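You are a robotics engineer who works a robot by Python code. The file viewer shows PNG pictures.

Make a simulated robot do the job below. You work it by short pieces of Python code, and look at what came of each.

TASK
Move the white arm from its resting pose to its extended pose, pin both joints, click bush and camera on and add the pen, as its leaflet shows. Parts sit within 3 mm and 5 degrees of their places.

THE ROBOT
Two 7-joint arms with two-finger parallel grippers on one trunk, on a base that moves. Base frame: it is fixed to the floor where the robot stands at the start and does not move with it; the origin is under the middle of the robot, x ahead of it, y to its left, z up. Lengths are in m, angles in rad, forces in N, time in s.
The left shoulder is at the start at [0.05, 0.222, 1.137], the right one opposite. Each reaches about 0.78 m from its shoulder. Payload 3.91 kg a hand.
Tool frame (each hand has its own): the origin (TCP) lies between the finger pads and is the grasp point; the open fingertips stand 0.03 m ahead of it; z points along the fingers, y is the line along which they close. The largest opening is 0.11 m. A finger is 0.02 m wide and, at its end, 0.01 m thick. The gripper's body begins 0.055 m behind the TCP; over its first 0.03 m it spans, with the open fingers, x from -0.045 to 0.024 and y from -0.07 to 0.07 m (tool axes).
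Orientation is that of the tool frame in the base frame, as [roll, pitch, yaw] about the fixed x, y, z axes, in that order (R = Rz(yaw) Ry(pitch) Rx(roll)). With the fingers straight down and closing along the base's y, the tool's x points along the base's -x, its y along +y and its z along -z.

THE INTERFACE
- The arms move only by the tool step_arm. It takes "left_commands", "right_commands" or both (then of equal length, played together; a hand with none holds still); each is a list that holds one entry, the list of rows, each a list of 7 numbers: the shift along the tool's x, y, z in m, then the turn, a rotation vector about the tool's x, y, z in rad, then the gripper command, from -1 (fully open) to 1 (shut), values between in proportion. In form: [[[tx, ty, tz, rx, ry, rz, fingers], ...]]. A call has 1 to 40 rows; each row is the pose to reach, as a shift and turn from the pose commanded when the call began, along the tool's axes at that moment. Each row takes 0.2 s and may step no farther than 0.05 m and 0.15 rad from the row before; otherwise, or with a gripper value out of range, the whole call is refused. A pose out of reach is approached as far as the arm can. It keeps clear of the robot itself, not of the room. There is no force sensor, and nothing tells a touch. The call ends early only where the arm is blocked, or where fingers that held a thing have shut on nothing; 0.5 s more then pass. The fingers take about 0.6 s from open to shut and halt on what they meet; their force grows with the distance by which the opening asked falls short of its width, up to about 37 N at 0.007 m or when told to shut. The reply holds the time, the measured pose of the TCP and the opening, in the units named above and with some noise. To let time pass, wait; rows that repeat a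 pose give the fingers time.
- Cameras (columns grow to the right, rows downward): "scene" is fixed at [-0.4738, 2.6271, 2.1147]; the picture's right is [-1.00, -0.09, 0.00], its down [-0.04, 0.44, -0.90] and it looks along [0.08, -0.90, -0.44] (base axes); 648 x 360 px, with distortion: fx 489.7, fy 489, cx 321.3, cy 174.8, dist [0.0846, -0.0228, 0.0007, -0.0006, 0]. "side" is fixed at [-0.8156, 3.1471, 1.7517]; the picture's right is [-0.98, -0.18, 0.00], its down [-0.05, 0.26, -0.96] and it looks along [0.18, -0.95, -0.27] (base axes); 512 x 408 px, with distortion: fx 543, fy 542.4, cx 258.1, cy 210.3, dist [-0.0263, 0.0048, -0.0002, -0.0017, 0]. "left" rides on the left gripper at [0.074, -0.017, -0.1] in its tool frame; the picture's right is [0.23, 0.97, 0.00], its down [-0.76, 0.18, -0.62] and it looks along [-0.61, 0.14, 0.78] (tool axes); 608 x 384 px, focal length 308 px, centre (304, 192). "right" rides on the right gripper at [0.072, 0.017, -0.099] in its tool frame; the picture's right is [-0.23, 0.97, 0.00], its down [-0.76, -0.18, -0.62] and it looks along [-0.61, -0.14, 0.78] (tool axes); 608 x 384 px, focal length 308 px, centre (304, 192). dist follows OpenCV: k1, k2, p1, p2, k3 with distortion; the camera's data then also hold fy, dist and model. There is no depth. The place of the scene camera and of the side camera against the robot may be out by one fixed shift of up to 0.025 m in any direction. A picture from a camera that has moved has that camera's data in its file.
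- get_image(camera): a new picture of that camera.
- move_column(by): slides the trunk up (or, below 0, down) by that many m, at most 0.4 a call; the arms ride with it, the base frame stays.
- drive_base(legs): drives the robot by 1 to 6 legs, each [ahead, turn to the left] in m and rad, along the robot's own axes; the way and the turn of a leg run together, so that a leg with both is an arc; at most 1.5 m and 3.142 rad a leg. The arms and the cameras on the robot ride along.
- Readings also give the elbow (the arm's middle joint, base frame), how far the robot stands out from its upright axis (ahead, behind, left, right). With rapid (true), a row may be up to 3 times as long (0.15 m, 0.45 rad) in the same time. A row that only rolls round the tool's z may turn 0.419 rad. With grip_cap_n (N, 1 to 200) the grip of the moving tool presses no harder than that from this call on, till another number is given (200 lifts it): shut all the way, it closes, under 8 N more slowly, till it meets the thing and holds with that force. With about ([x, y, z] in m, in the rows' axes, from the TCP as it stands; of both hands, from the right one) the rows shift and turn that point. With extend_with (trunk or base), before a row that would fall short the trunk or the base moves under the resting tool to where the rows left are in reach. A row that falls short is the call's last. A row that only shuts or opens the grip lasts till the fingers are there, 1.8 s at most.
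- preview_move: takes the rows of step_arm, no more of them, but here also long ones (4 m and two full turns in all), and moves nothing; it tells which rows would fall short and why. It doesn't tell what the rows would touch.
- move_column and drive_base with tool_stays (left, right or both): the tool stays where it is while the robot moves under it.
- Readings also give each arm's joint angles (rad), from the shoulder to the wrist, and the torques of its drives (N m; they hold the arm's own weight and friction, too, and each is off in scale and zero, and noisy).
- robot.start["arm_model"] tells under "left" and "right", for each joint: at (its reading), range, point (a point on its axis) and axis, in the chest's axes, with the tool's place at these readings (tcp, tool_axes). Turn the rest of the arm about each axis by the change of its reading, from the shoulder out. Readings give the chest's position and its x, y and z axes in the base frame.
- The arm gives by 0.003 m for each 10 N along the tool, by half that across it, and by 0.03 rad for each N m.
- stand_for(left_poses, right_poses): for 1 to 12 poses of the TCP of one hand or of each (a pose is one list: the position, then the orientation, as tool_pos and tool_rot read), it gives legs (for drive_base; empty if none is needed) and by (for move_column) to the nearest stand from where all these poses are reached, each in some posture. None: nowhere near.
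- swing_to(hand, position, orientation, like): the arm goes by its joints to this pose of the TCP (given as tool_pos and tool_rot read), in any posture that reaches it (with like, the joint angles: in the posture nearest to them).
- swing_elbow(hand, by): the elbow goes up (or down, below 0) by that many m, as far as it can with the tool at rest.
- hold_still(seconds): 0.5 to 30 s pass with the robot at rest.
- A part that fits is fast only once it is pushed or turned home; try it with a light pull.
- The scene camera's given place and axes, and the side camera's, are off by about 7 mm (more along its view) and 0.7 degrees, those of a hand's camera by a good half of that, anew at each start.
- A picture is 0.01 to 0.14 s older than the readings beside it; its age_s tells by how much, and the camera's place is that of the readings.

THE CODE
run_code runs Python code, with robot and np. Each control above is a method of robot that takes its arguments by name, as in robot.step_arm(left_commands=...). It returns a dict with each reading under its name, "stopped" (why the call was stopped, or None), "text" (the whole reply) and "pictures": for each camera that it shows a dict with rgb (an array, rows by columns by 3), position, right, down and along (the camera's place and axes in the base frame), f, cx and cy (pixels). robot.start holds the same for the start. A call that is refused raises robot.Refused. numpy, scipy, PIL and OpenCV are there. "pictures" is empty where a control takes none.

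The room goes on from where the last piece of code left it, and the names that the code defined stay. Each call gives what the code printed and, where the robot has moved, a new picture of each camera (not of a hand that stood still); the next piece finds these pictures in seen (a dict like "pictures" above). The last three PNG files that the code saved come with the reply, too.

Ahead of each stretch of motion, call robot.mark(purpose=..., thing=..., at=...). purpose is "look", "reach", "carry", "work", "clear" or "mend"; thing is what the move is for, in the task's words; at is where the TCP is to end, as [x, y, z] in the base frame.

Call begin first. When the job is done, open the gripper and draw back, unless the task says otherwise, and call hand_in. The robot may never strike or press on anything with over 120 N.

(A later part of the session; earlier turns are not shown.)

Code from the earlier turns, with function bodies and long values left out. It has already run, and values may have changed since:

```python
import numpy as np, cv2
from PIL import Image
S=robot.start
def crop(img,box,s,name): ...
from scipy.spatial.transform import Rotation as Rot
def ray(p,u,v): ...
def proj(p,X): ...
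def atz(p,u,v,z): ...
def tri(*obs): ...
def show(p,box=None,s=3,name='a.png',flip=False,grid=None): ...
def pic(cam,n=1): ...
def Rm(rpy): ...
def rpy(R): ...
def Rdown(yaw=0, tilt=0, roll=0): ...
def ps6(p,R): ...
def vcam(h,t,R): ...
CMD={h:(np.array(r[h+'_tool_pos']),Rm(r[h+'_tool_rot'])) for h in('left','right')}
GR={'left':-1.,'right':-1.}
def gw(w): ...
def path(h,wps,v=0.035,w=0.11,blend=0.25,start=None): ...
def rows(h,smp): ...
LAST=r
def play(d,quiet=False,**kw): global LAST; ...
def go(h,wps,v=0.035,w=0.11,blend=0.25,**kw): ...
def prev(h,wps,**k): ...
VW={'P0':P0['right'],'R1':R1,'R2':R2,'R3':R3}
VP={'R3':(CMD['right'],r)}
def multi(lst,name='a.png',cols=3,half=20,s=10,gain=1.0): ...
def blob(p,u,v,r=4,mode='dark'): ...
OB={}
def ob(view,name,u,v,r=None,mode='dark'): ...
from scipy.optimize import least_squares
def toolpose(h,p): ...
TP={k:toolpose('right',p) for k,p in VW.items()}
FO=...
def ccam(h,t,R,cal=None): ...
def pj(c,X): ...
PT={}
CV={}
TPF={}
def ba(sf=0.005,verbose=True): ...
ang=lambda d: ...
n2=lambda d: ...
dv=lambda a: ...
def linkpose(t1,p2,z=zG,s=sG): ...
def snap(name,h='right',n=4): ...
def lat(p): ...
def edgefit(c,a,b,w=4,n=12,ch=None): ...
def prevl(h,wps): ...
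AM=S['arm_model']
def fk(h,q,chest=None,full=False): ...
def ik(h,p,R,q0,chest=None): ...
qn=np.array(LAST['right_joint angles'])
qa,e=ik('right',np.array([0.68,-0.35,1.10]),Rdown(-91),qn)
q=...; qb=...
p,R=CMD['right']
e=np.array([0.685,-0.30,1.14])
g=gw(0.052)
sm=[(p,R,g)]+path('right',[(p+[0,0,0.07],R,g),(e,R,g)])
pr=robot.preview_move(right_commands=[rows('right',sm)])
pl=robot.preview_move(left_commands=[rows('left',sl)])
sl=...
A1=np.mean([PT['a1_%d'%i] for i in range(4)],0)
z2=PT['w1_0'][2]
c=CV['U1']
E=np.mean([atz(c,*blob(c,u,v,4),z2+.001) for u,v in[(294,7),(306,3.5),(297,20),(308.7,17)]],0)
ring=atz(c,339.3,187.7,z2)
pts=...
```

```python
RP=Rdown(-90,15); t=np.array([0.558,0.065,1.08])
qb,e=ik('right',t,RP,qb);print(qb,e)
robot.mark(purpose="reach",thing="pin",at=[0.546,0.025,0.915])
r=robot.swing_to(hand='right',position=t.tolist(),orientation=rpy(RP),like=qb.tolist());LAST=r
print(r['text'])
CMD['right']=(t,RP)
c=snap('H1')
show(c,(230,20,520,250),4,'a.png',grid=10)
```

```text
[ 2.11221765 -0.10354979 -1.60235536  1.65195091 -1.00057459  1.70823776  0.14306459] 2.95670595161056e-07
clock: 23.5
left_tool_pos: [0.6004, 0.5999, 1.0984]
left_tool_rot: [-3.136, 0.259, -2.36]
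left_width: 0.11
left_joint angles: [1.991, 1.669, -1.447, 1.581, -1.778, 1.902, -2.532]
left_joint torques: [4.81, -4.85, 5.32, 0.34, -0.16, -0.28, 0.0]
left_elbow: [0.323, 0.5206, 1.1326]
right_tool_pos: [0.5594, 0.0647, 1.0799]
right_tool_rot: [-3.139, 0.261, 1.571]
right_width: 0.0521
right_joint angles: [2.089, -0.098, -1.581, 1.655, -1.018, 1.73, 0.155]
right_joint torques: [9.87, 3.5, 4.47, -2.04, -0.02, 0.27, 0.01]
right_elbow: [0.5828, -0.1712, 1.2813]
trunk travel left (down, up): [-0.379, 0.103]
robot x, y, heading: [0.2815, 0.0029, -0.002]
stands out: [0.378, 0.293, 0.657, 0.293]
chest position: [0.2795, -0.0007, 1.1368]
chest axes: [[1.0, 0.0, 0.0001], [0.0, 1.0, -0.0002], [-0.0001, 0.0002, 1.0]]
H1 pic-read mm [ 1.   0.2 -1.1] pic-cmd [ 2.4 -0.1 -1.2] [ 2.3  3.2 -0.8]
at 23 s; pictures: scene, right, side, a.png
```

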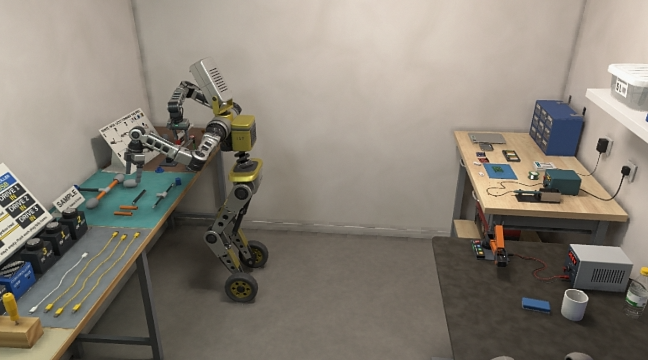

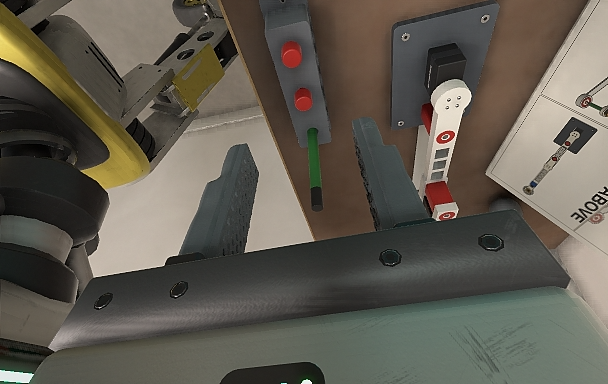

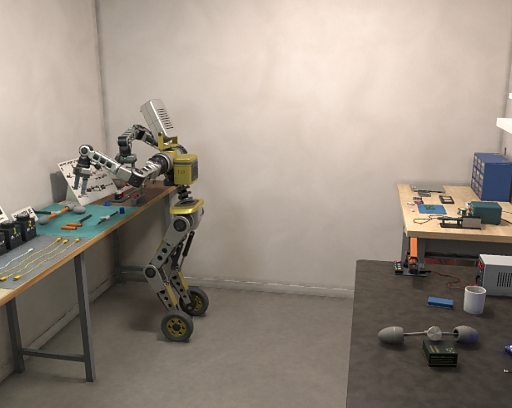

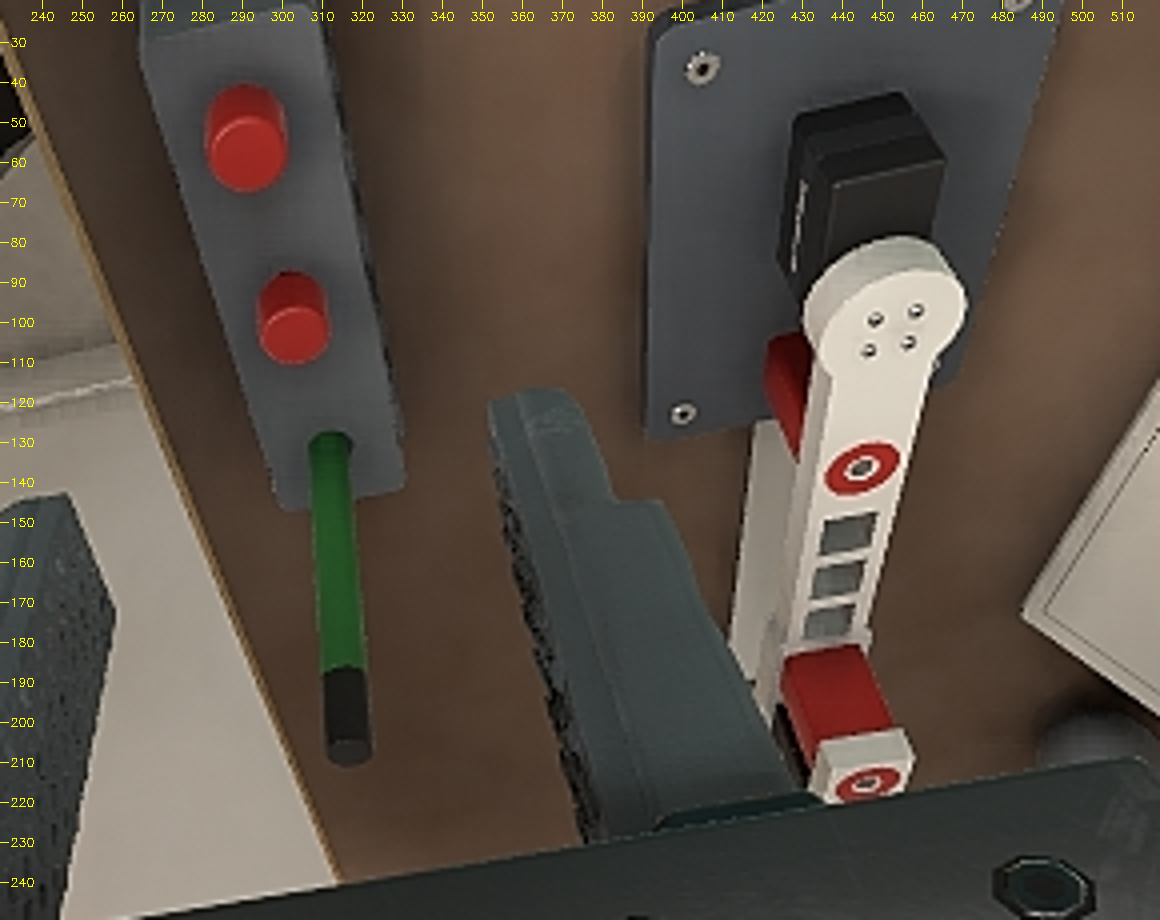

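```python
c=CV['H1']
ob('H1','s_nl',405,36.6,3.5);ob('H1','s_fl',485,19,3.5);ob('H1','s_nr',400.2,122.8,2.5)
ob('H1','BR',485.2,172.6)
# joint-1 axis as one point in every view
for v in('R1','R3','G0'): OB[(v,'A1')]=tuple(np.mean([OB.pop((v,'a1_%d'%i)) for i in range(4)],0))
ob('H1','A1',*np.mean([(448.4,99.2),(458.4,97.1),(446.7,107),(456.6,105)],0))
ob('H1','pinA',291.4,57.8);ob('H1','pinB',303.1,102.2);ob('H1','pen',316.8,207.3);ob('H1','penhole',312,131.6)
ob('P0','pinA',554.9,120.2);ob('P0','pinB',516,127.7);ob('P0','pen',510.5,168.7)
ob('H1','h1',445,136.5,3.2);ob('H1','h2',446.2,215.2,2.5)
multi([(VW[k[0]],*v) for k,v in OB.items() if k[0]=='H1' or k[1] in('pinA','pinB','pen')],'a.png',5,14,9,1.3)
ba()
```

```text
cost 25.8 n 75 cal [ 6.3  2.5 -5.5 -2.9 -1.3  6.2 -0.1 -0.4 -0. ] sd [0.5 0.4 1.1 2.5 2.2 1.8 3.7 0.2 1. ]
  res P0 pen [-0.1  1.2]
G0 [-0.2 -0.1 -0.4 -1.   0.2  0.4]
H1 [-0.7  0.6 -0.4  0.3 -0.7 -1. ]
P0 [ 1.4 -0.5  0.5  0.7 -1.1 -2.2]
R1 [-0.6 -0.3 -0.  -0.4  0.6 -0. ]
R3 [ 0.5  0.3  0.4  0.9 -0.6  1.1]
U1 [-0.1  0.  -0.   0.1  0.2 -0.2]
tgt [ 0.6918 -0.4539  0.867 ] [1.2 1.4 2.4]
s_fr [ 0.7342 -0.1288  0.8586] [1.4 1.  2.4]
s_fl [ 0.7367 -0.0126  0.8572] [0.8 0.9 1.5]
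s_nl [ 0.6611 -0.0114  0.8572] [0.7 0.9 1.4]
b1 [ 0.6972 -0.1147  0.8918] [1.1 1.  2.1]
b2_0 [ 0.6118 -0.1844  0.9433] [0.6 0.6 1.7]
h1_0 [ 0.6685 -0.1058  0.9077] [0.9 1.1 2.1]
e_0 [ 0.5777 -0.2321  0.9572] [0.6 0.5 1.6]
e_1 [ 0.5753 -0.2225  0.957 ] [0.6 0.5 1.6]
e_2 [ 0.5848 -0.2203  0.9572] [0.6 0.5 1.6]
e_3 [ 0.5872 -0.2299  0.9573] [0.6 0.5 1.6]
BR [ 0.8009 -0.2828  0.8508] [1.3 0.9 2.1]
bush [ 0.648  -0.5682  0.8712] [1.1 1.8 2.5]
stud_0 [ 0.7111 -0.1936  0.9679] [1.3 0.7 2.1]
w1_0 [ 0.6872 -0.2078  0.9563] [0.8 0.6 1.5]
w2_0 [ 0.6836 -0.1927  0.9564] [0.8 0.6 1.5]
w3_0 [ 0.6283 -0.2221  0.9562] [0.6 0.5 1.5]
w4_0 [ 0.625  -0.207   0.9563] [0.6 0.5 1.5]
A1 [ 0.6982 -0.0647  0.9071] [0.7 0.8 1.3]
pinA [0.5497 0.0223 0.9021] [0.8 0.9 1.4]
pinB [ 0.549  -0.0271  0.9016] [0.8 0.9 1.4]
pen [ 0.5437 -0.0813  0.9937] [0.8 0.8 1.3]
at 23 s; pictures: a.png
```

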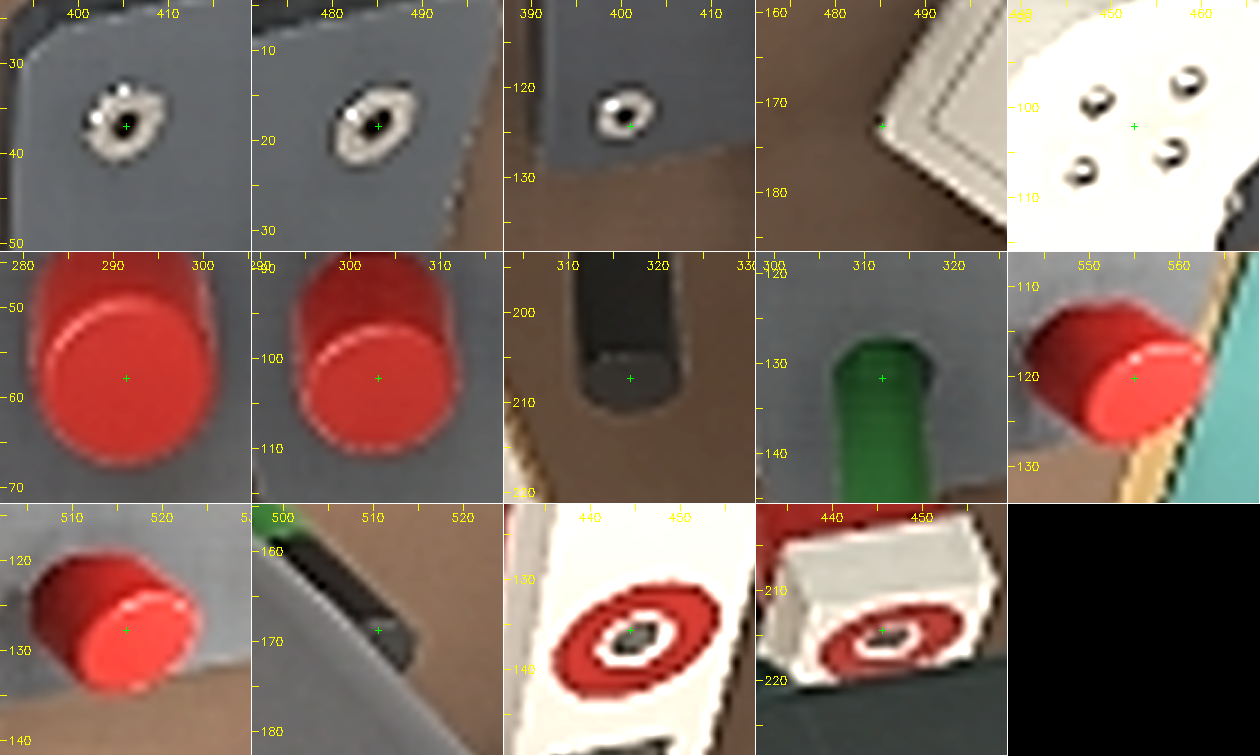

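```python
ob('H1','s_nr',400.3,123);ob('H1','h1',445,136.6);ob('H1','h2',446.3,215.4)
ob('P0','pinA',556,121.2);ob('P0','pinB',517,128.8);ob('P0','pen',511,170.4)
ba(verbose=False)
A1=PT['A1'];z1=PT['h1_0'][2];z2=PT['w1_0'][2];c=CV['H1']
for k in('A1','pinA','pinB','pen','b1','h1_0','b2_0','tgt'):print(k,PT[k].round(4))
print('h1',atz(c,445,136.6,A1[2]-.0005),'h2',atz(c,446.3,215.4,z2),lat(atz(c,445,136.6,A1[2]-.0005)),lat(atz(c,446.3,215.4,z2)),lat(PT['b1']))
def circ(c0,r,n=60,ax=None):
    a=np.linspace(0,2*np.pi,n); u,v=(np.eye(3)[:2] if ax is None else ax)
    return np.array(c0)+r*(np.cos(a)[:,None]*u+np.sin(a)[:,None]*v)
def overlay(c,curves,box,s,name='a.png',gain=1.0,save=True):
    u0,v0,u1,v1=box
    M=np.array([[1/s,0,u0+.5/s],[0,1/s,v0+.5/s]])
    im=cv2.warpAffine(c['rgb'],M,(int((u1-u0)*s),int((v1-v0)*s)),flags=cv2.INTER_CUBIC|cv2.WARP_INVERSE_MAP)
    im=np.clip(im*gain,0,255).astype(np.uint8)
    cols=[(0,255,0),(0,255,255),(255,255,0),(255,0,255),(0,128,255),(255,128,0)]
    for i,X in enumerate(curves):
        q=(pj(c,np.atleast_2d(X))-[u0,v0])*s-.5
        if len(q)==1: cv2.drawMarker(im,tuple(int(round(a)) for a in q[0]),cols[i%6],cv2.MARKER_CROSS,9,1)
        else: cv2.polylines(im,[np.round(q*16).astype(np.int32)],False,cols[i%6],1,cv2.LINE_AA,4)
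    for a in range(int(np.ceil(u0/10))*10,int(u1),10):
        x=int((a-u0)*s); cv2.line(im,(x,0),(x,6),(255,255,0),1); cv2.putText(im,str(a),(x-12,17),0,.38,(255,255,0),1)
    for a in range(int(np.ceil(v0/10))*10,int(v1),10):
        y=int((a-v0)*s); cv2.line(im,(0,y),(6,y),(255,255,0),1); cv2.putText(im,str(a),(8,y+4),0,.38,(255,255,0),1)
    if save: Image.fromarray(im).save(name)
    return im
P=PT['pinA']
overlay(c,[circ(P,0.009),circ(P-[0,0,.016],0.009),circ(P-[0,0,.02],0.009)],(270,30,320,75),14,'a.png')
overlay(CV['P0'],[circ(P,0.009),circ(P-[0,0,.016],0.009),circ(P-[0,0,.02],0.009)],(530,100,580,140),14,'b.png')
for z in (0.88,0.884,0.888): print(atz(c,312,131.6,z))
```

```text
cost 20.8 n 75 cal [ 6.4  2.5 -5.3 -3.7 -1.5  5.7 -0.5 -0.4  0. ] sd [0.5 0.4 1.1 2.4 2.2 1.8 3.7 0.2 1. ]
A1 [ 0.6982 -0.0647  0.9071]
pinA [0.5499 0.0228 0.9036]
pinB [ 0.5494 -0.0265  0.903 ]
pen [ 0.5443 -0.0809  0.9944]
b1 [ 0.6975 -0.1144  0.8911]
h1_0 [ 0.6686 -0.1057  0.9075]
b2_0 [ 0.6119 -0.1843  0.9428]
tgt [ 0.692  -0.4541  0.8669]
h1 [ 0.69727139 -0.11469794  0.90661049] h2 [ 0.69607269 -0.21161003  0.95579533] [ 0.05   -0.0002] [0.1469 0.0001] [0.0496 0.0001]
[ 0.54719961 -0.0885414   0.88      ]
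[ 0.54765342 -0.08488135  0.884     ]
[ 0.54810723 -0.0812213   0.888     ]
at 23 s; pictures: a.png, b.png
```

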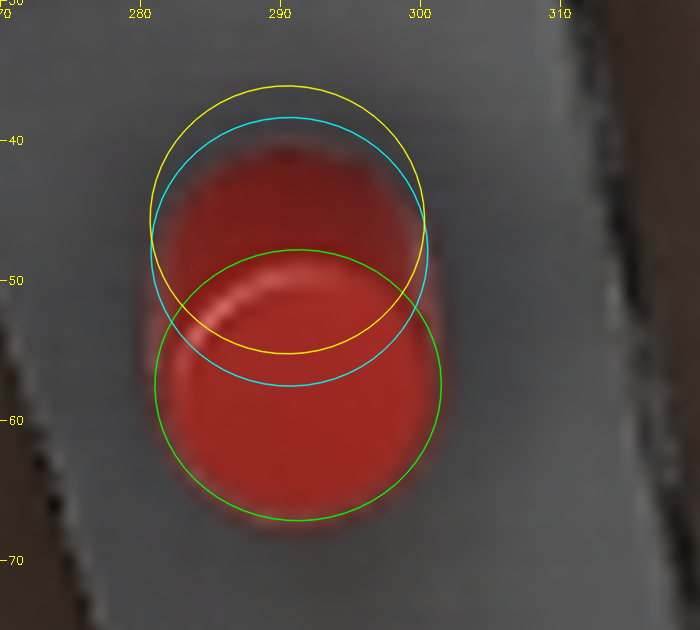

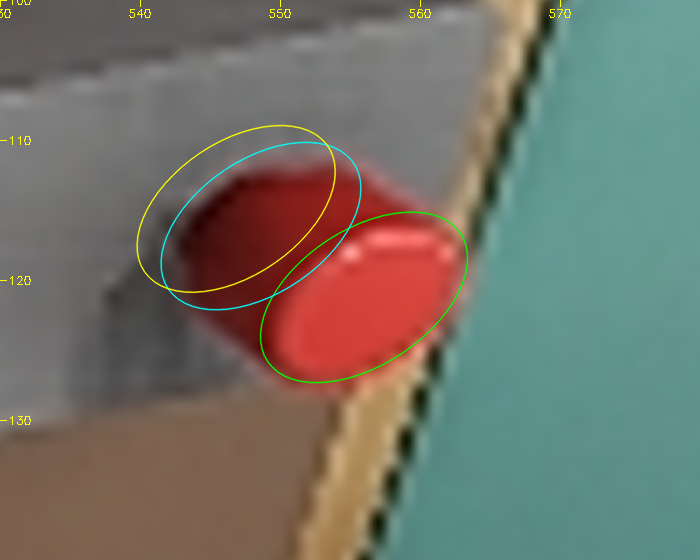

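```python
RP=Rdown(-90,8); OFF=np.array([0.0012,0.0002,-0.0007])
def pinpose(P): return np.array([P[0],P[1],P[2]-0.0055])-0.0245*RP[:,2]
gp=pinpose(PT['pinA']);print(gp)
robot.mark(purpose="reach",thing="pin",at=gp.tolist())
r=go('right',[(gp-OFF+[0,0.003,0.03],RP,gw(0.042))])
c=snap('H2')
P=PT['pinA'];Q=PT['pinB']
overlay(c,[circ(P,0.009),circ(P-[0,0,.014],0.009),circ(Q,0.009),circ(Q-[0,0,.014],0.009)],(240,80,380,220),7,'a.png')
multi([(c,*pj(c,x)) for x in(PT['s_nl'],PT['s_fl'],PT['A1'],atz(CV['H1'],400.3,123,0.857))],'b.png',4,14,10)
```

```text
[0.54993449 0.02620874 0.9223524 ]
right pos [0.5503, 0.0286, 0.9511] err mm [ 1.6 -0.4 -2. ] rot err [-0.001 -0.005 -0.002] w 0.0427 q [1.901, 0.03, -1.803, 1.984, -1.304, 1.381, 0.297] tq [10.08, 1.86, 4.82, -0.91, 0.06, 0.14, -0.04]
H2 pic-read mm [ 0.1 -0.5  0.8] pic-cmd [ 1.6 -0.9 -1.2] [-0.6 -5.1 -0.9]
at 25 s; pictures: scene, right, side, a.png, b.png
```

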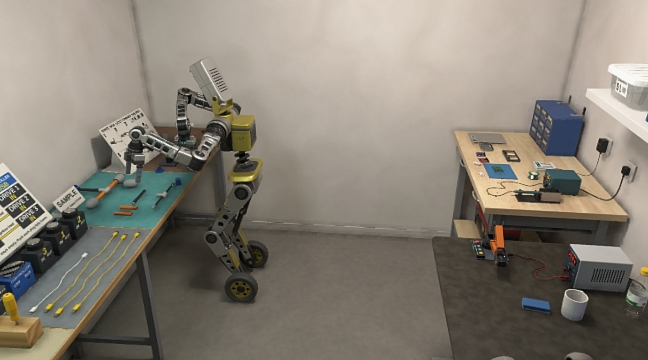

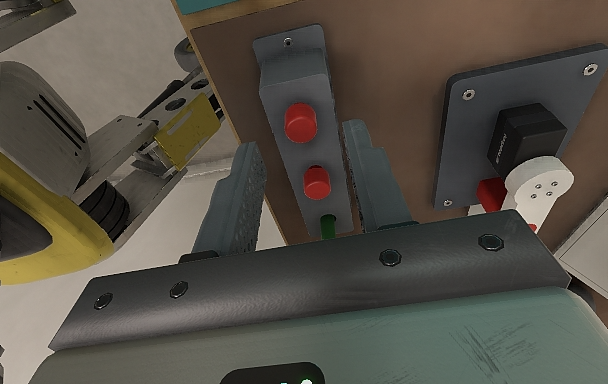

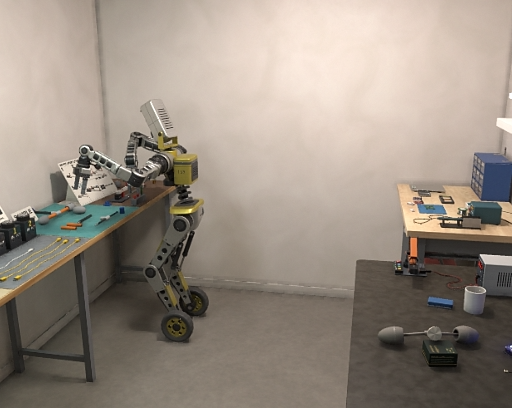

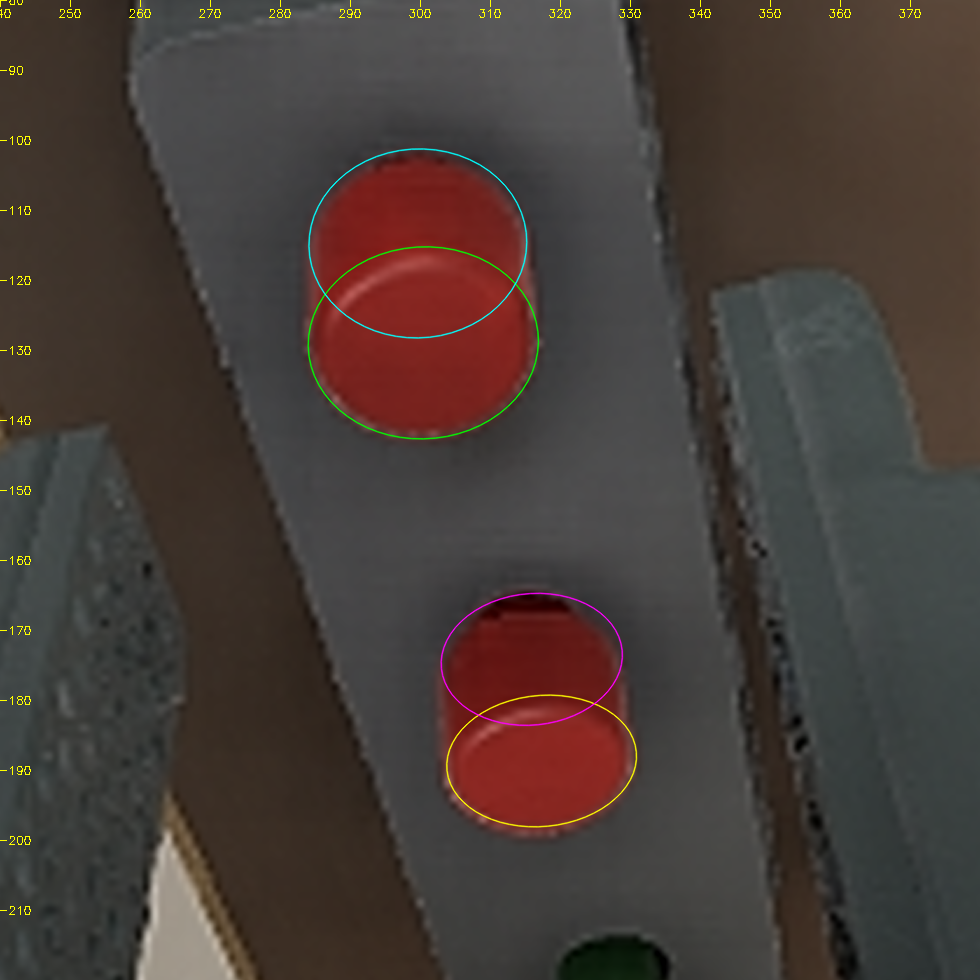

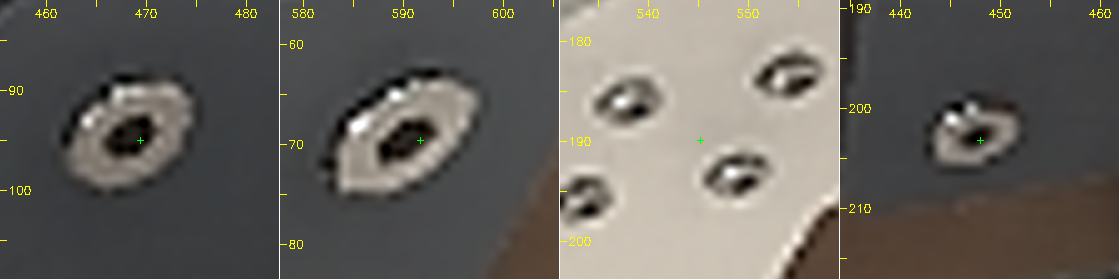

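```python
ob('H2','s_nl',468.3,94.6);ob('H2','s_fl',590.3,69.4);ob('H2','s_nr',447.5,202.9);ob('H2','A1',543.6,189.6)
ob('H2','pinA',300.6,129.4);ob('H2','pinB',316.6,190.2)
ba(verbose=False)
for k in('A1','pinA','pinB'):print(k,PT[k].round(4))
OFF=TPF['H2'][0]-CMD['right'][0];print('OFF',OFF)
gp=pinpose(PT['pinA']);g=GR['right']
sm=path('right',[(gp-OFF,RP,g)],v=0.015)+[(gp-OFF,RP,1.)]
r=play({'right':sm},grip_cap_n=32)
c=snap('PA0')
if 0.013<r['right_width']<0.02:
    H1=np.array([0.6973,-0.1146,PT['A1'][2]-0.0005])
    hov=pinpose(H1+[0,0,0.014+0.043])
    robot.mark(purpose="carry",thing="pin",at=pinpose(H1+[0,0,0.014]).tolist())
    r=go('right',[(gp-OFF+[0,0,0.04],RP,1.),(gp-OFF+[0.01,-0.005,0.078],RP,1.),(hov-OFF+[-0.005,0.004,0.015],RP,1.),(hov-OFF,RP,1.)],v=0.028)
    c=snap('PA1')
    show(c,(240,50,380,200),7,'a.png',grid=10)
```

```text
cost 23.2 n 86 cal [ 6.5  2.5 -5.4 -3.6 -1.1  5.5  0.  -0.3  0. ] sd [0.5 0.4 1.1 2.2 2.1 1.7 3.5 0.2 1. ]
A1 [ 0.698  -0.0648  0.907 ]
pinA [0.5501 0.0228 0.9035]
pinB [ 0.5491 -0.0268  0.9036]
OFF [ 0.00178586 -0.00049591 -0.00133   ]
right pos [0.548, 0.0274, 0.9224] err mm [-0.3  0.7 -1.2] rot err [-0.003 -0.005 -0.   ] w 0.0165 q [1.852, 0.012, -1.866, 1.991, -1.374, 1.333, 0.323] tq [10.44, 1.46, 4.78, -0.34, 0.07, 0.09, -0.03]
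PA0 pic-read mm [ 0.9 -1.6  1.4] pic-cmd [ 0.6 -0.9  0.1] [-2.4 -4.7 -0.9]
right pos [0.6566, -0.0741, 0.9999] err mm [-38.9  36.6  16.3] rot err [0.004 0.003 0.001] w 0.0001 q [1.937, 0.419, -1.808, 1.899, -1.297, 1.527, -0.157] tq [11.42, -0.02, 5.02, -1.09, -0.05, 0.11, 0.03]
STOPPED stopped in row 9 (right hand): the held thing left the tool; the commanded pose is now the measured one clock: 29.4
left_tool_pos: [0.6004, 0.5997, 1.0985]
left_tool_rot: [-3.136, 0.259, -2.36]
left_width: 0.11
left_joint angles: [1.991, 1.669, -1.447, 1.581, -1.778, 1.902, -2.532]
left_joint torques: [4.42, -4.57, 5.35, 0.77, -0.23, -0.19, 0.05]
left_elbow: [0.3205, 0.518, 1.1321]
right_tool_pos: [0.6566, -0.0741, 0.9999]
right_tool_rot: [-3.139, 0.136, 1.572]
right_width: 0.0001
right_joint angles: [1.937, 0.419, -1.808, 1.899, -1.297, 1.527, -0.157]
right_joint torques: [11.42, -0.02, 5.02, -1.09, -0.05, 0.11, 0.03]
right_elbow: [0.5918, -0.3259, 1.2331]
right joints allow a turn about the tool's z of: [3.665, -2.793]
trunk travel left (down, up): [-0.379, 0.104]
robot x, y, heading: [0.2815, 0.0029, -0.002]
stands out: [0.433, 0.293, 0.657, 0.386]
chest position: [0.2795, -0.0009, 1.1369]
chest axes: [[1.0, 0.0, 0.0], [0.0, 1.0, 0.0], [0.0, 0.0, 1.0]]
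stopped in row 9 (right hand): the held thing left the tool; the commanded pose is now the measured one
PA1 pic-read mm [ 0.7  0.2 -3. ] pic-cmd [-38.2  36.8  13.3] [ 4.  -1.4 -0.4]
at 30 s; pictures: scene, right, side, a.png
```

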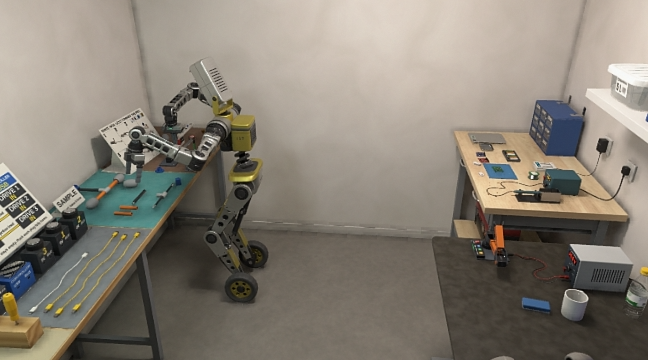

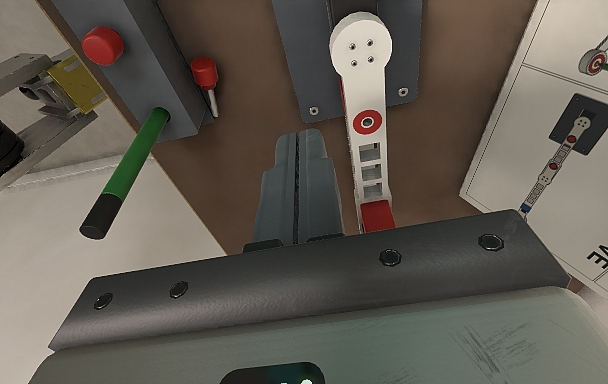

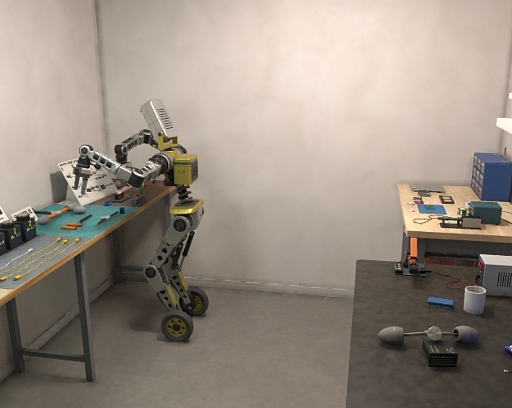

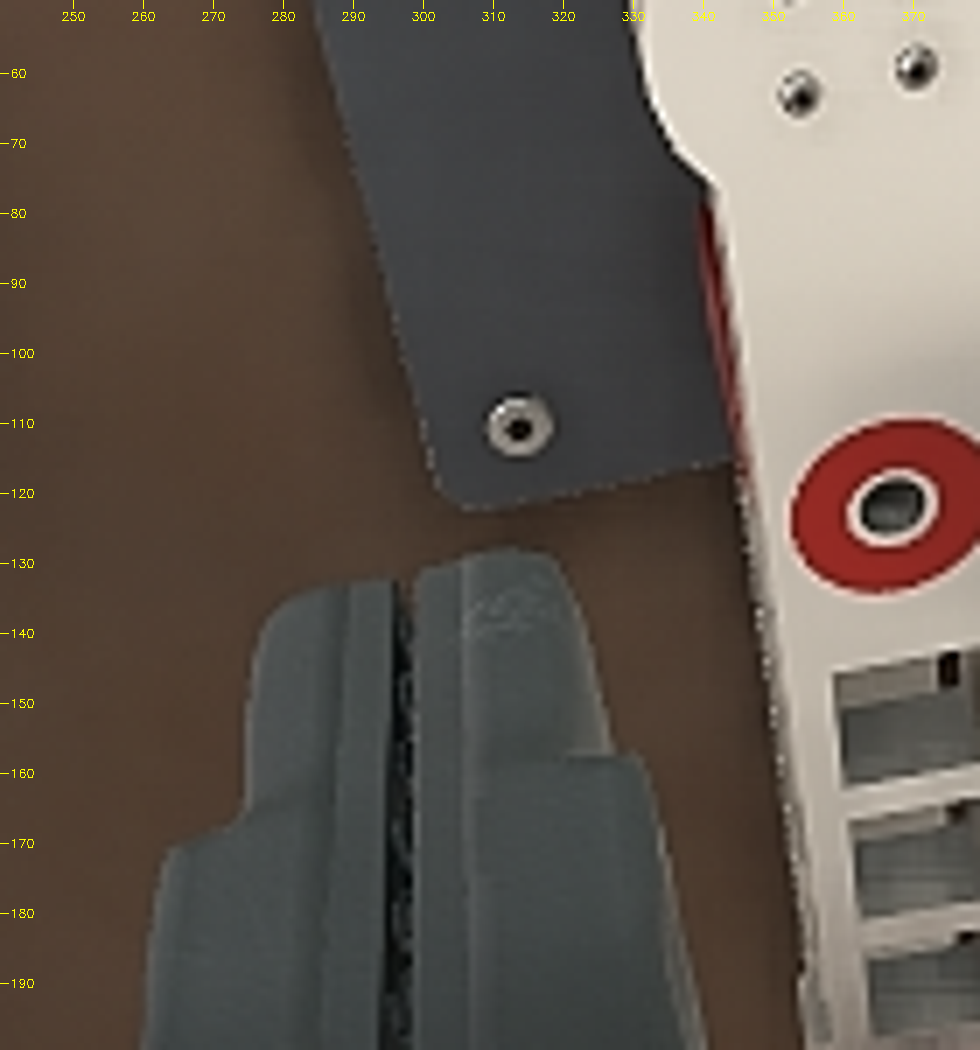

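```python
CMD['right']=(np.array(LAST['right_tool_pos']),Rm(LAST['right_tool_rot']))
c=CV['PA0'];P=PT['pinA']
t,R=TP['PA0']
pads=[np.array([t+R@np.array([x,s*0.00825,z]) for x,z in[(.01,-.03),(.01,.03),(-.01,.03),(-.01,-.03)]]) for s in(1,-1)]
a=overlay(c,[circ(P,0.009),circ(P-[0,0,.014],0.009)]+pads,(250,105,350,225),6,gain=1.5,save=False)
b=overlay(c,[],(250,105,350,225),6,gain=1.5,save=False)
Image.fromarray(np.hstack([a,b])).save('a.png')
c=snap('PA2')
overlay(c,[],(150,20,250,140),9,'b.png',1.6)
print(np.abs(CV['PA1']['rgb'][40:130,180:230].astype(int)-c['rgb'][40:130,180:230]).max())
print(atz(c,205,74,0.859),atz(c,216,117,0.853))
```

```text
PA2 pic-read mm [ 0.7  0.  -3.1] pic-cmd [ 0.7  0.  -3.1] [-0.3 -5.  -0.9]
137
[ 0.58421479 -0.07383939  0.859     ] [ 0.57335913 -0.11473733  0.853     ]
at 30 s; pictures: a.png, b.png
```

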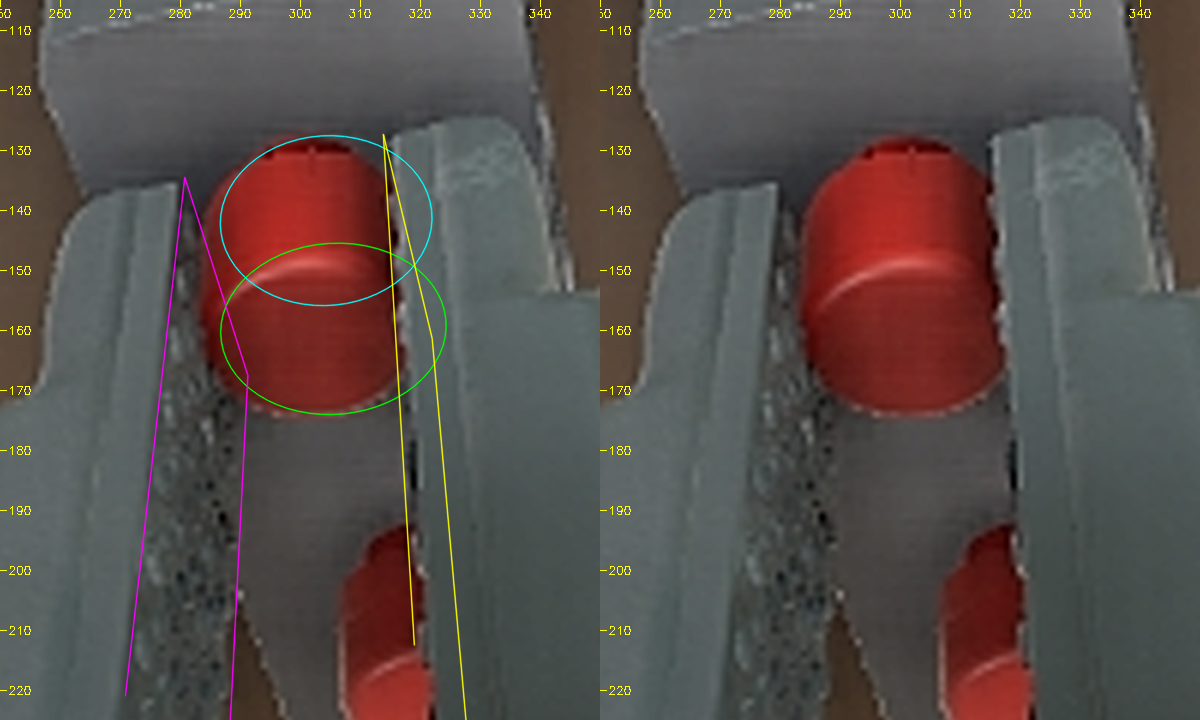

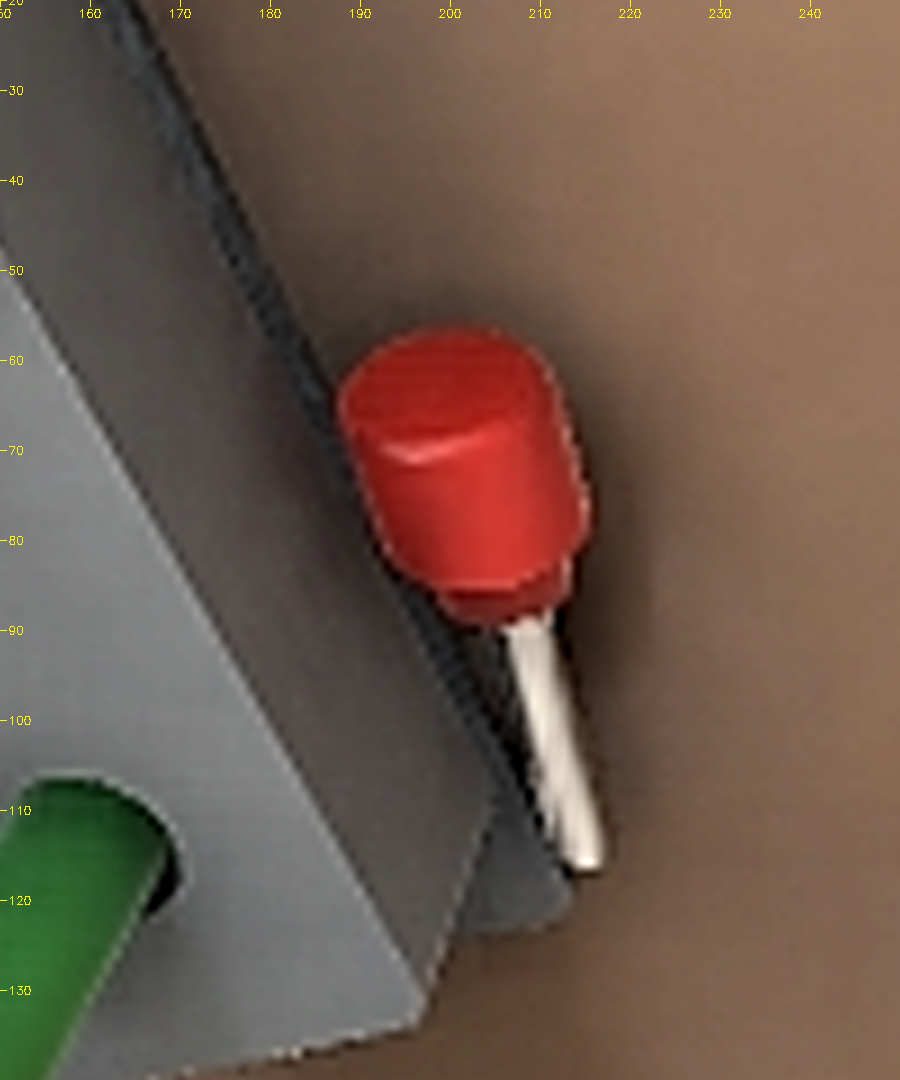

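```python
c=snap('PA3')
print(np.abs(CV['PA2']['rgb'][40:130,180:230].astype(int)-c['rgb'][40:130,180:230]).max())
ob('PA3','s_nr',313.7,110.4,3.5);ob('PA3','s_fr',403.5,92,3.2);ob('PA3','h1',367,122,6)
ob('PA3','A1',*np.mean([blob(c,u,v,6) for u,v in[(353,47),(370,42),(354,63),(370.5,59)]],0)+[0.1,-.4])
ob('PA3','BR',458.5,193.5);ob('PA3','pen',92.5,233.5);ob('PA3','pinB',97.5,50.5)
ob('PA3','rk_fr',196.9,133.7);ob('H1','rk_fr',331,141.7)
ob('H2','rk_nl',258.3,88);ob('H1','rk_nl',264.3,31)
ob('H2','rk_nr',327,72);ob('H1','rk_nr',307.5,21)
multi([(VW[k[0]],*v) for k,v in OB.items() if k[0]=='PA3' or k[1][:2]=='rk'],'a.png',4,16,9,1.5)
overlay(c,[],(150,20,250,140),7,'b.png',1.6)
```

```text
PA3 pic-read mm [ 0.7  0.  -3.1] pic-cmd [ 0.7  0.  -3.1] [-0.3 -5.  -0.9]
8
at 30 s; pictures: a.png, b.png
```

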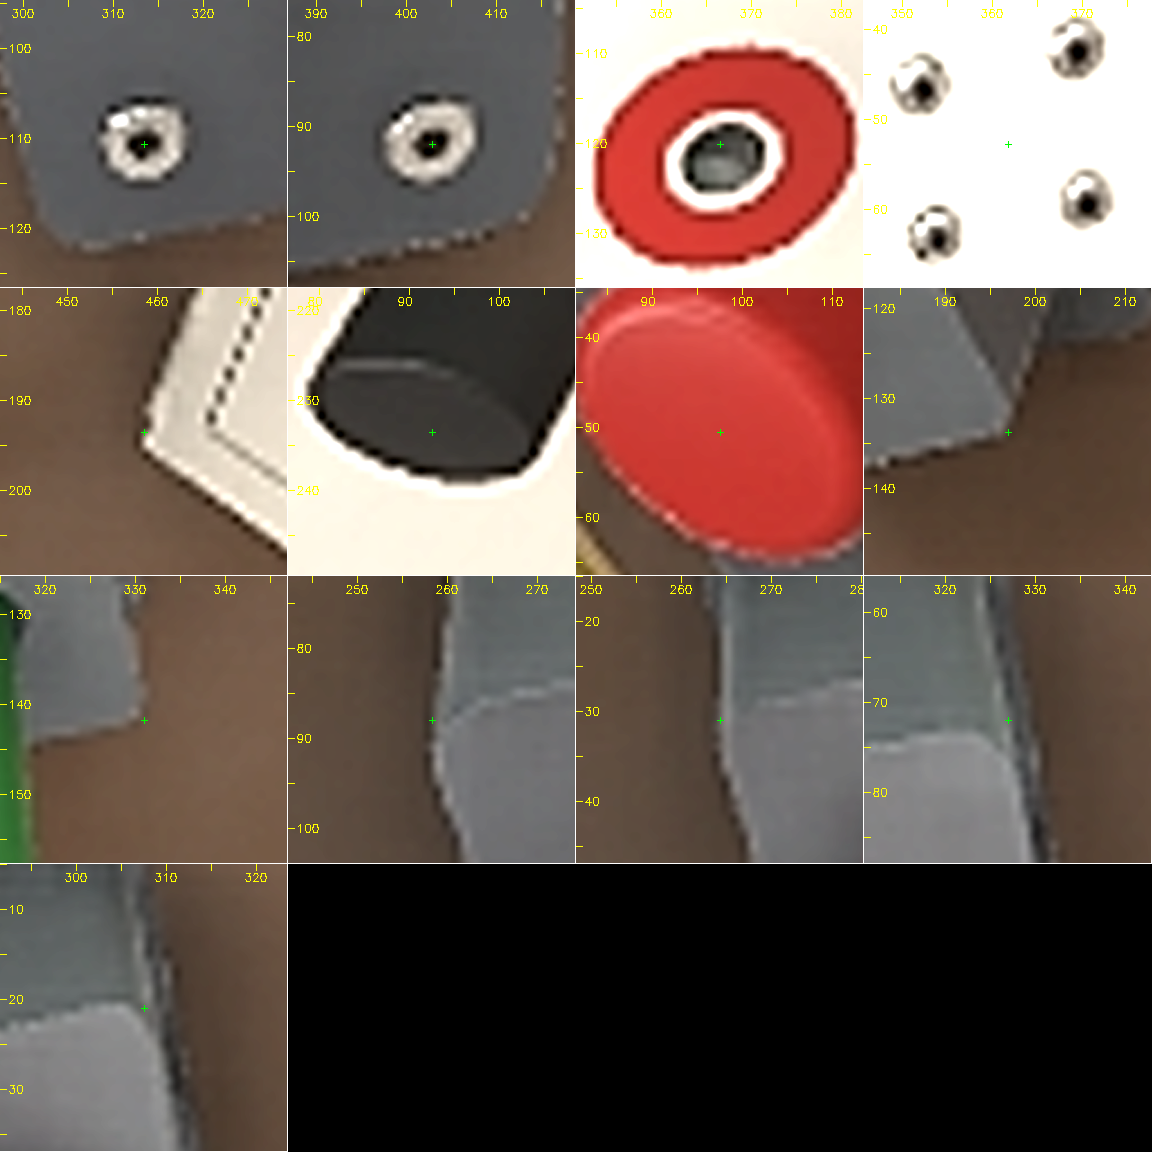

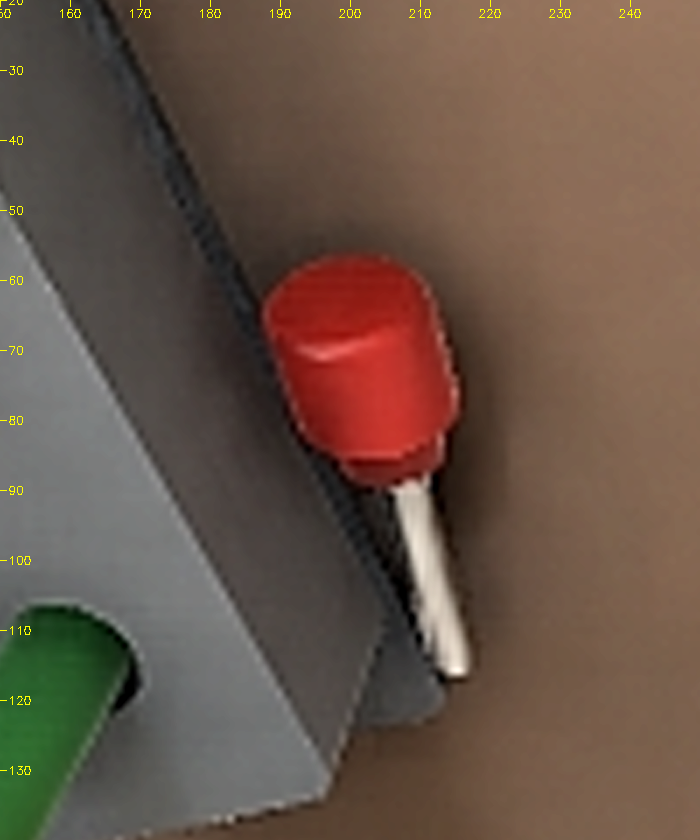

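```python
def ringfit(c,P,r0,ch='red',w=0.0015,arc=(0,360),sign=-1,n=48):
    """fit a horizontal circle of about radius r0 round P by its edge; returns centre, radius"""
    img=c['rgb'].astype(np.float32)
    g={'red':lambda:-img[...,1],'grey':lambda:img.mean(2),'rb':lambda:img[...,0]-img[...,2],'rg':lambda:img[...,0]-img[...,1]}[ch]()
    P=np.array(P,float)
    for it in range(3):
        ts=np.linspace(-w,w,41);pts=[]
        for a in np.radians(np.linspace(*arc,n,endpoint=False)):
            d=np.array([np.cos(a),np.sin(a),0]);q=pj(c,P+(r0+ts)[:,None]*d).astype(np.float32)
            v=cv2.remap(np.ascontiguousarray(g),q[:,:1].copy(),q[:,1:].copy(),cv2.INTER_CUBIC)[:,0]
            gr=np.convolve(sign*np.gradient(v),np.hanning(9),'same');k=gr.argmax()
            pts.append((P+(r0+ts[k])*d)[:2])
        pts=np.array(pts)
        s=least_squares(lambda x:(np.linalg.norm(pts-x[:2],axis=1)-x[2])*1e3,[P[0],P[1],r0],loss='cauchy',f_scale=.2,x_scale=1e-3)
        P=np.array([*s.x[:2],P[2]]);r0=s.x[2]
    return P,r0,float(np.median(np.abs(s.fun)))
c=CV['PA3']
P,rr,e=ringfit(c,atz(c,367,122,0.9066),0.011);print(P,rr,e,pj(c,P));OB[('PA3','h1')]=tuple(pj(c,P))
ob('PA3','BR',458.3,194.8);ob('PA3','pen',91.6,232.8);ob('PA3','pinB',97.7,51.2);ob('H1','rk_nr',307.3,19.8);ob('H1','rk_fr',331,141.7)
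FO['right']+=[(0.0001,1,1,298.8,131),(0.0001,-1,1,295.8,132.2)]
FO['right']=FO['right'][:-2]
ba()
c=CV['PA3']
def cyl(P,d,segs):
    d=np.array(d)/np.linalg.norm(d);u=np.cross(d,[1,0,0.01]);u/=np.linalg.norm(u);v=np.cross(d,u)
    return [circ(np.array(P)+s*d,r,ax=(u,v)) for s,r in segs]
top=atz(c,199.3,63.3,0.8605);tip=atz(c,214.8,115.2,0.8522);print(top,tip,np.linalg.norm(top-tip),ang(tip-top))
overlay(c,cyl(top,tip-top,[(0,.009),(.014,.009),(.02,.007),(.03,.0025),(np.linalg.norm(top-tip),.002)]),(175,45,235,130),12,'a.png',1.6)
print('flange',[atz(c,u,v,0.852).round(4) for u,v in[(164,20),(186,62),(214,119)]],'rack top edge',[atz(c,u,v,PT['rk_fr'][2]).round(4) for u,v in[(150,46.5),(197,133)]])
print('penhole',ringfit(c,atz(c,158,115.5,PT['rk_fr'][2]),0.0065,'grey',sign=1,arc=(-10,150)))
```

```text
[ 0.69727287 -0.11524447  0.9066    ] 0.010305087516349478 0.07439820202104902 [366.87964966 121.97982361]
cost 31.4 n 102 cal [ 6.6  2.4 -5.5 -4.2 -0.4  6.5 -0.4 -0.3 -0.1] sd [0.5 0.3 1.1 2.1 2.  1.6 3.4 0.2 1. ]
  res H1 pinB [-0.1  1. ]
G0 [-0.1 -0.2 -0.5 -0.9  0.5  0.2]
H1 [-0.3  0.3 -0.1  0.2  1.3 -0.8]
H2 [ 0.2 -0.   0.5 -0.2 -0.3  1.1]
P0 [ 1.2 -0.8  0.   0.1 -0.5 -1.7]
PA3 [-0.3  0.9 -0.2 -1.2 -2.7 -1.4]
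R1 [-0.7 -0.4 -0.  -0.6  1.  -0.1]
R3 [ 0.4  0.1  0.3  0.6 -0.7  1.1]
U1 [-0.1  0.2 -0.1  0.5  0.2 -0.3]
tgt [ 0.692  -0.4541  0.8669] [1.2 1.4 2.3]
s_fr [ 0.735  -0.1283  0.8575] [0.6 0.6 1.3]
s_fl [ 0.7367 -0.0127  0.8577] [0.6 0.7 1.3]
s_nl [ 0.6611 -0.0116  0.8576] [0.5 0.6 1.2]
b1 [ 0.6974 -0.1145  0.8915] [1.  0.9 1.9]
b2_0 [ 0.6118 -0.1845  0.9431] [0.5 0.5 1.6]
h1_0 [ 0.6686 -0.1058  0.9077] [0.9 1.  2. ]
e_0 [ 0.5777 -0.2322  0.957 ] [0.6 0.5 1.5]
e_1 [ 0.5752 -0.2226  0.9567] [0.6 0.5 1.5]
e_2 [ 0.5848 -0.2204  0.957 ] [0.6 0.5 1.5]
e_3 [ 0.5872 -0.23    0.9571] [0.6 0.5 1.5]
BR [ 0.8002 -0.2826  0.8524] [0.9 0.9 1.6]
bush [ 0.6482 -0.5684  0.8713] [1.1 1.8 2.3]
stud_0 [ 0.7112 -0.1937  0.9679] [1.2 0.6 2.1]
w1_0 [ 0.6874 -0.2079  0.9561] [0.7 0.5 1.4]
w2_0 [ 0.6838 -0.1927  0.9561] [0.7 0.6 1.4]
w3_0 [ 0.6284 -0.2222  0.956 ] [0.6 0.5 1.4]
w4_0 [ 0.6251 -0.2071  0.956 ] [0.6 0.5 1.4]
s_nr [ 0.6588 -0.1264  0.8581] [0.5 1.  1.5]
A1 [ 0.6982 -0.0648  0.9074] [0.5 0.6 1.2]
pinA [0.5501 0.0226 0.9039] [0.5 0.7 1.2]
pinB [ 0.5489 -0.0271  0.9041] [0.5 0.6 1.1]
pen [ 0.5446 -0.0818  0.9946] [0.6 0.7 1.1]
h1 [ 0.6971 -0.114   0.9077] [0.6 1.4 2. ]
rk_fr [ 0.5673 -0.105   0.8874] [0.7 1.  1.6]
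rk_nl [0.5307 0.0405 0.8815] [1.7 3.5 7.4]
rk_nr [0.5701 0.0432 0.8879] [0.5 4.2 8.8]
[ 0.58479624 -0.06371386  0.8605    ] [ 0.57304824 -0.11229512  0.8522    ] 0.050666009311539195 -103.59438233579897
flange [array([ 0.5721, -0.0328,  0.852 ]), array([ 0.5721, -0.0633,  0.852 ]), array([ 0.5706, -0.1158,  0.852 ])] rack top edge [array([ 0.5706, -0.0368,  0.8874]), array([ 0.5677, -0.1044,  0.8874])]
penhole (array([ 0.54979372, -0.08203231,  0.88736064]), np.float64(0.0065048337108520125), 0.11294437111938026)
at 30 s; pictures: a.png
```

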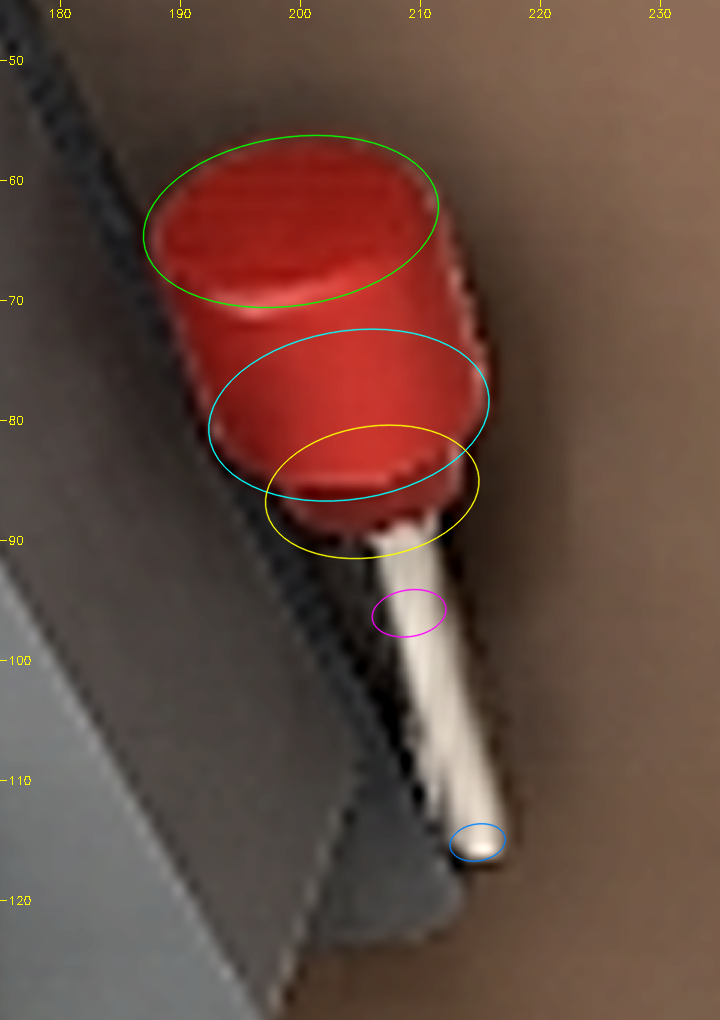

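```python
CMD['right']=(TP['PA3'][0].copy(),TP['PA3'][1].copy());OFF=np.zeros(3)
def pinpose(P): return np.array([P[0],P[1],P[2]-0.0065])-0.0213*RP[:,2]
gp=pinpose(PT['pinB']);print(gp)
robot.mark(purpose="reach",thing="pin",at=gp.tolist())
r=go('right',[((0.585,-0.028,0.985),RP,gw(0.036)),(gp+[0,0.002,0.025],RP,gw(0.04))],v=0.03)
c=snap('H3')
def chk(c,names,name='b.png',half=12,s=10):
    L=[]
    for n in names:
        q=pj(c,PT[n])
        if 3<q[0]<605 and 3<q[1]<250: L.append((c,*q));print(n,q.round(1))
    multi(L,name,5,half,s,1.3)
Q=PT['pinB']
overlay(c,[circ(Q,0.009),circ(Q-[0,0,.013],0.009),circ(Q-[0,0,.018],0.0065),circ(PT['pinA']-[0,0,.018],0.0035)],(240,20,360,170),7,'a.png',1.4)
chk(c,['s_nl','s_fl','s_nr','A1','h1'])
```

```text
[ 0.54894978 -0.02412728  0.91872838]
right pos [0.5495, -0.0221, 0.9448] err mm [0.6 0.  1.1] rot err [-0.004  0.002 -0.   ] w 0.0399 q [1.888, 0.197, -1.834, 2.143, -1.36, 1.377, 0.293] tq [9.68, 0.94, 4.72, -0.46, 0.07, 0.03, 0.0]
H3 pic-read mm [-1.  -0.4 -1.1] pic-cmd [-0.4 -0.4 -0.1] [-1.6  0.7 -0.1]
s_nl [493.   19.2]
s_nr [460.3 170.4]
A1 [587.3 137.8]
h1 [553.4 197.5]
at 31 s; pictures: scene, right, side, a.png, b.png
```

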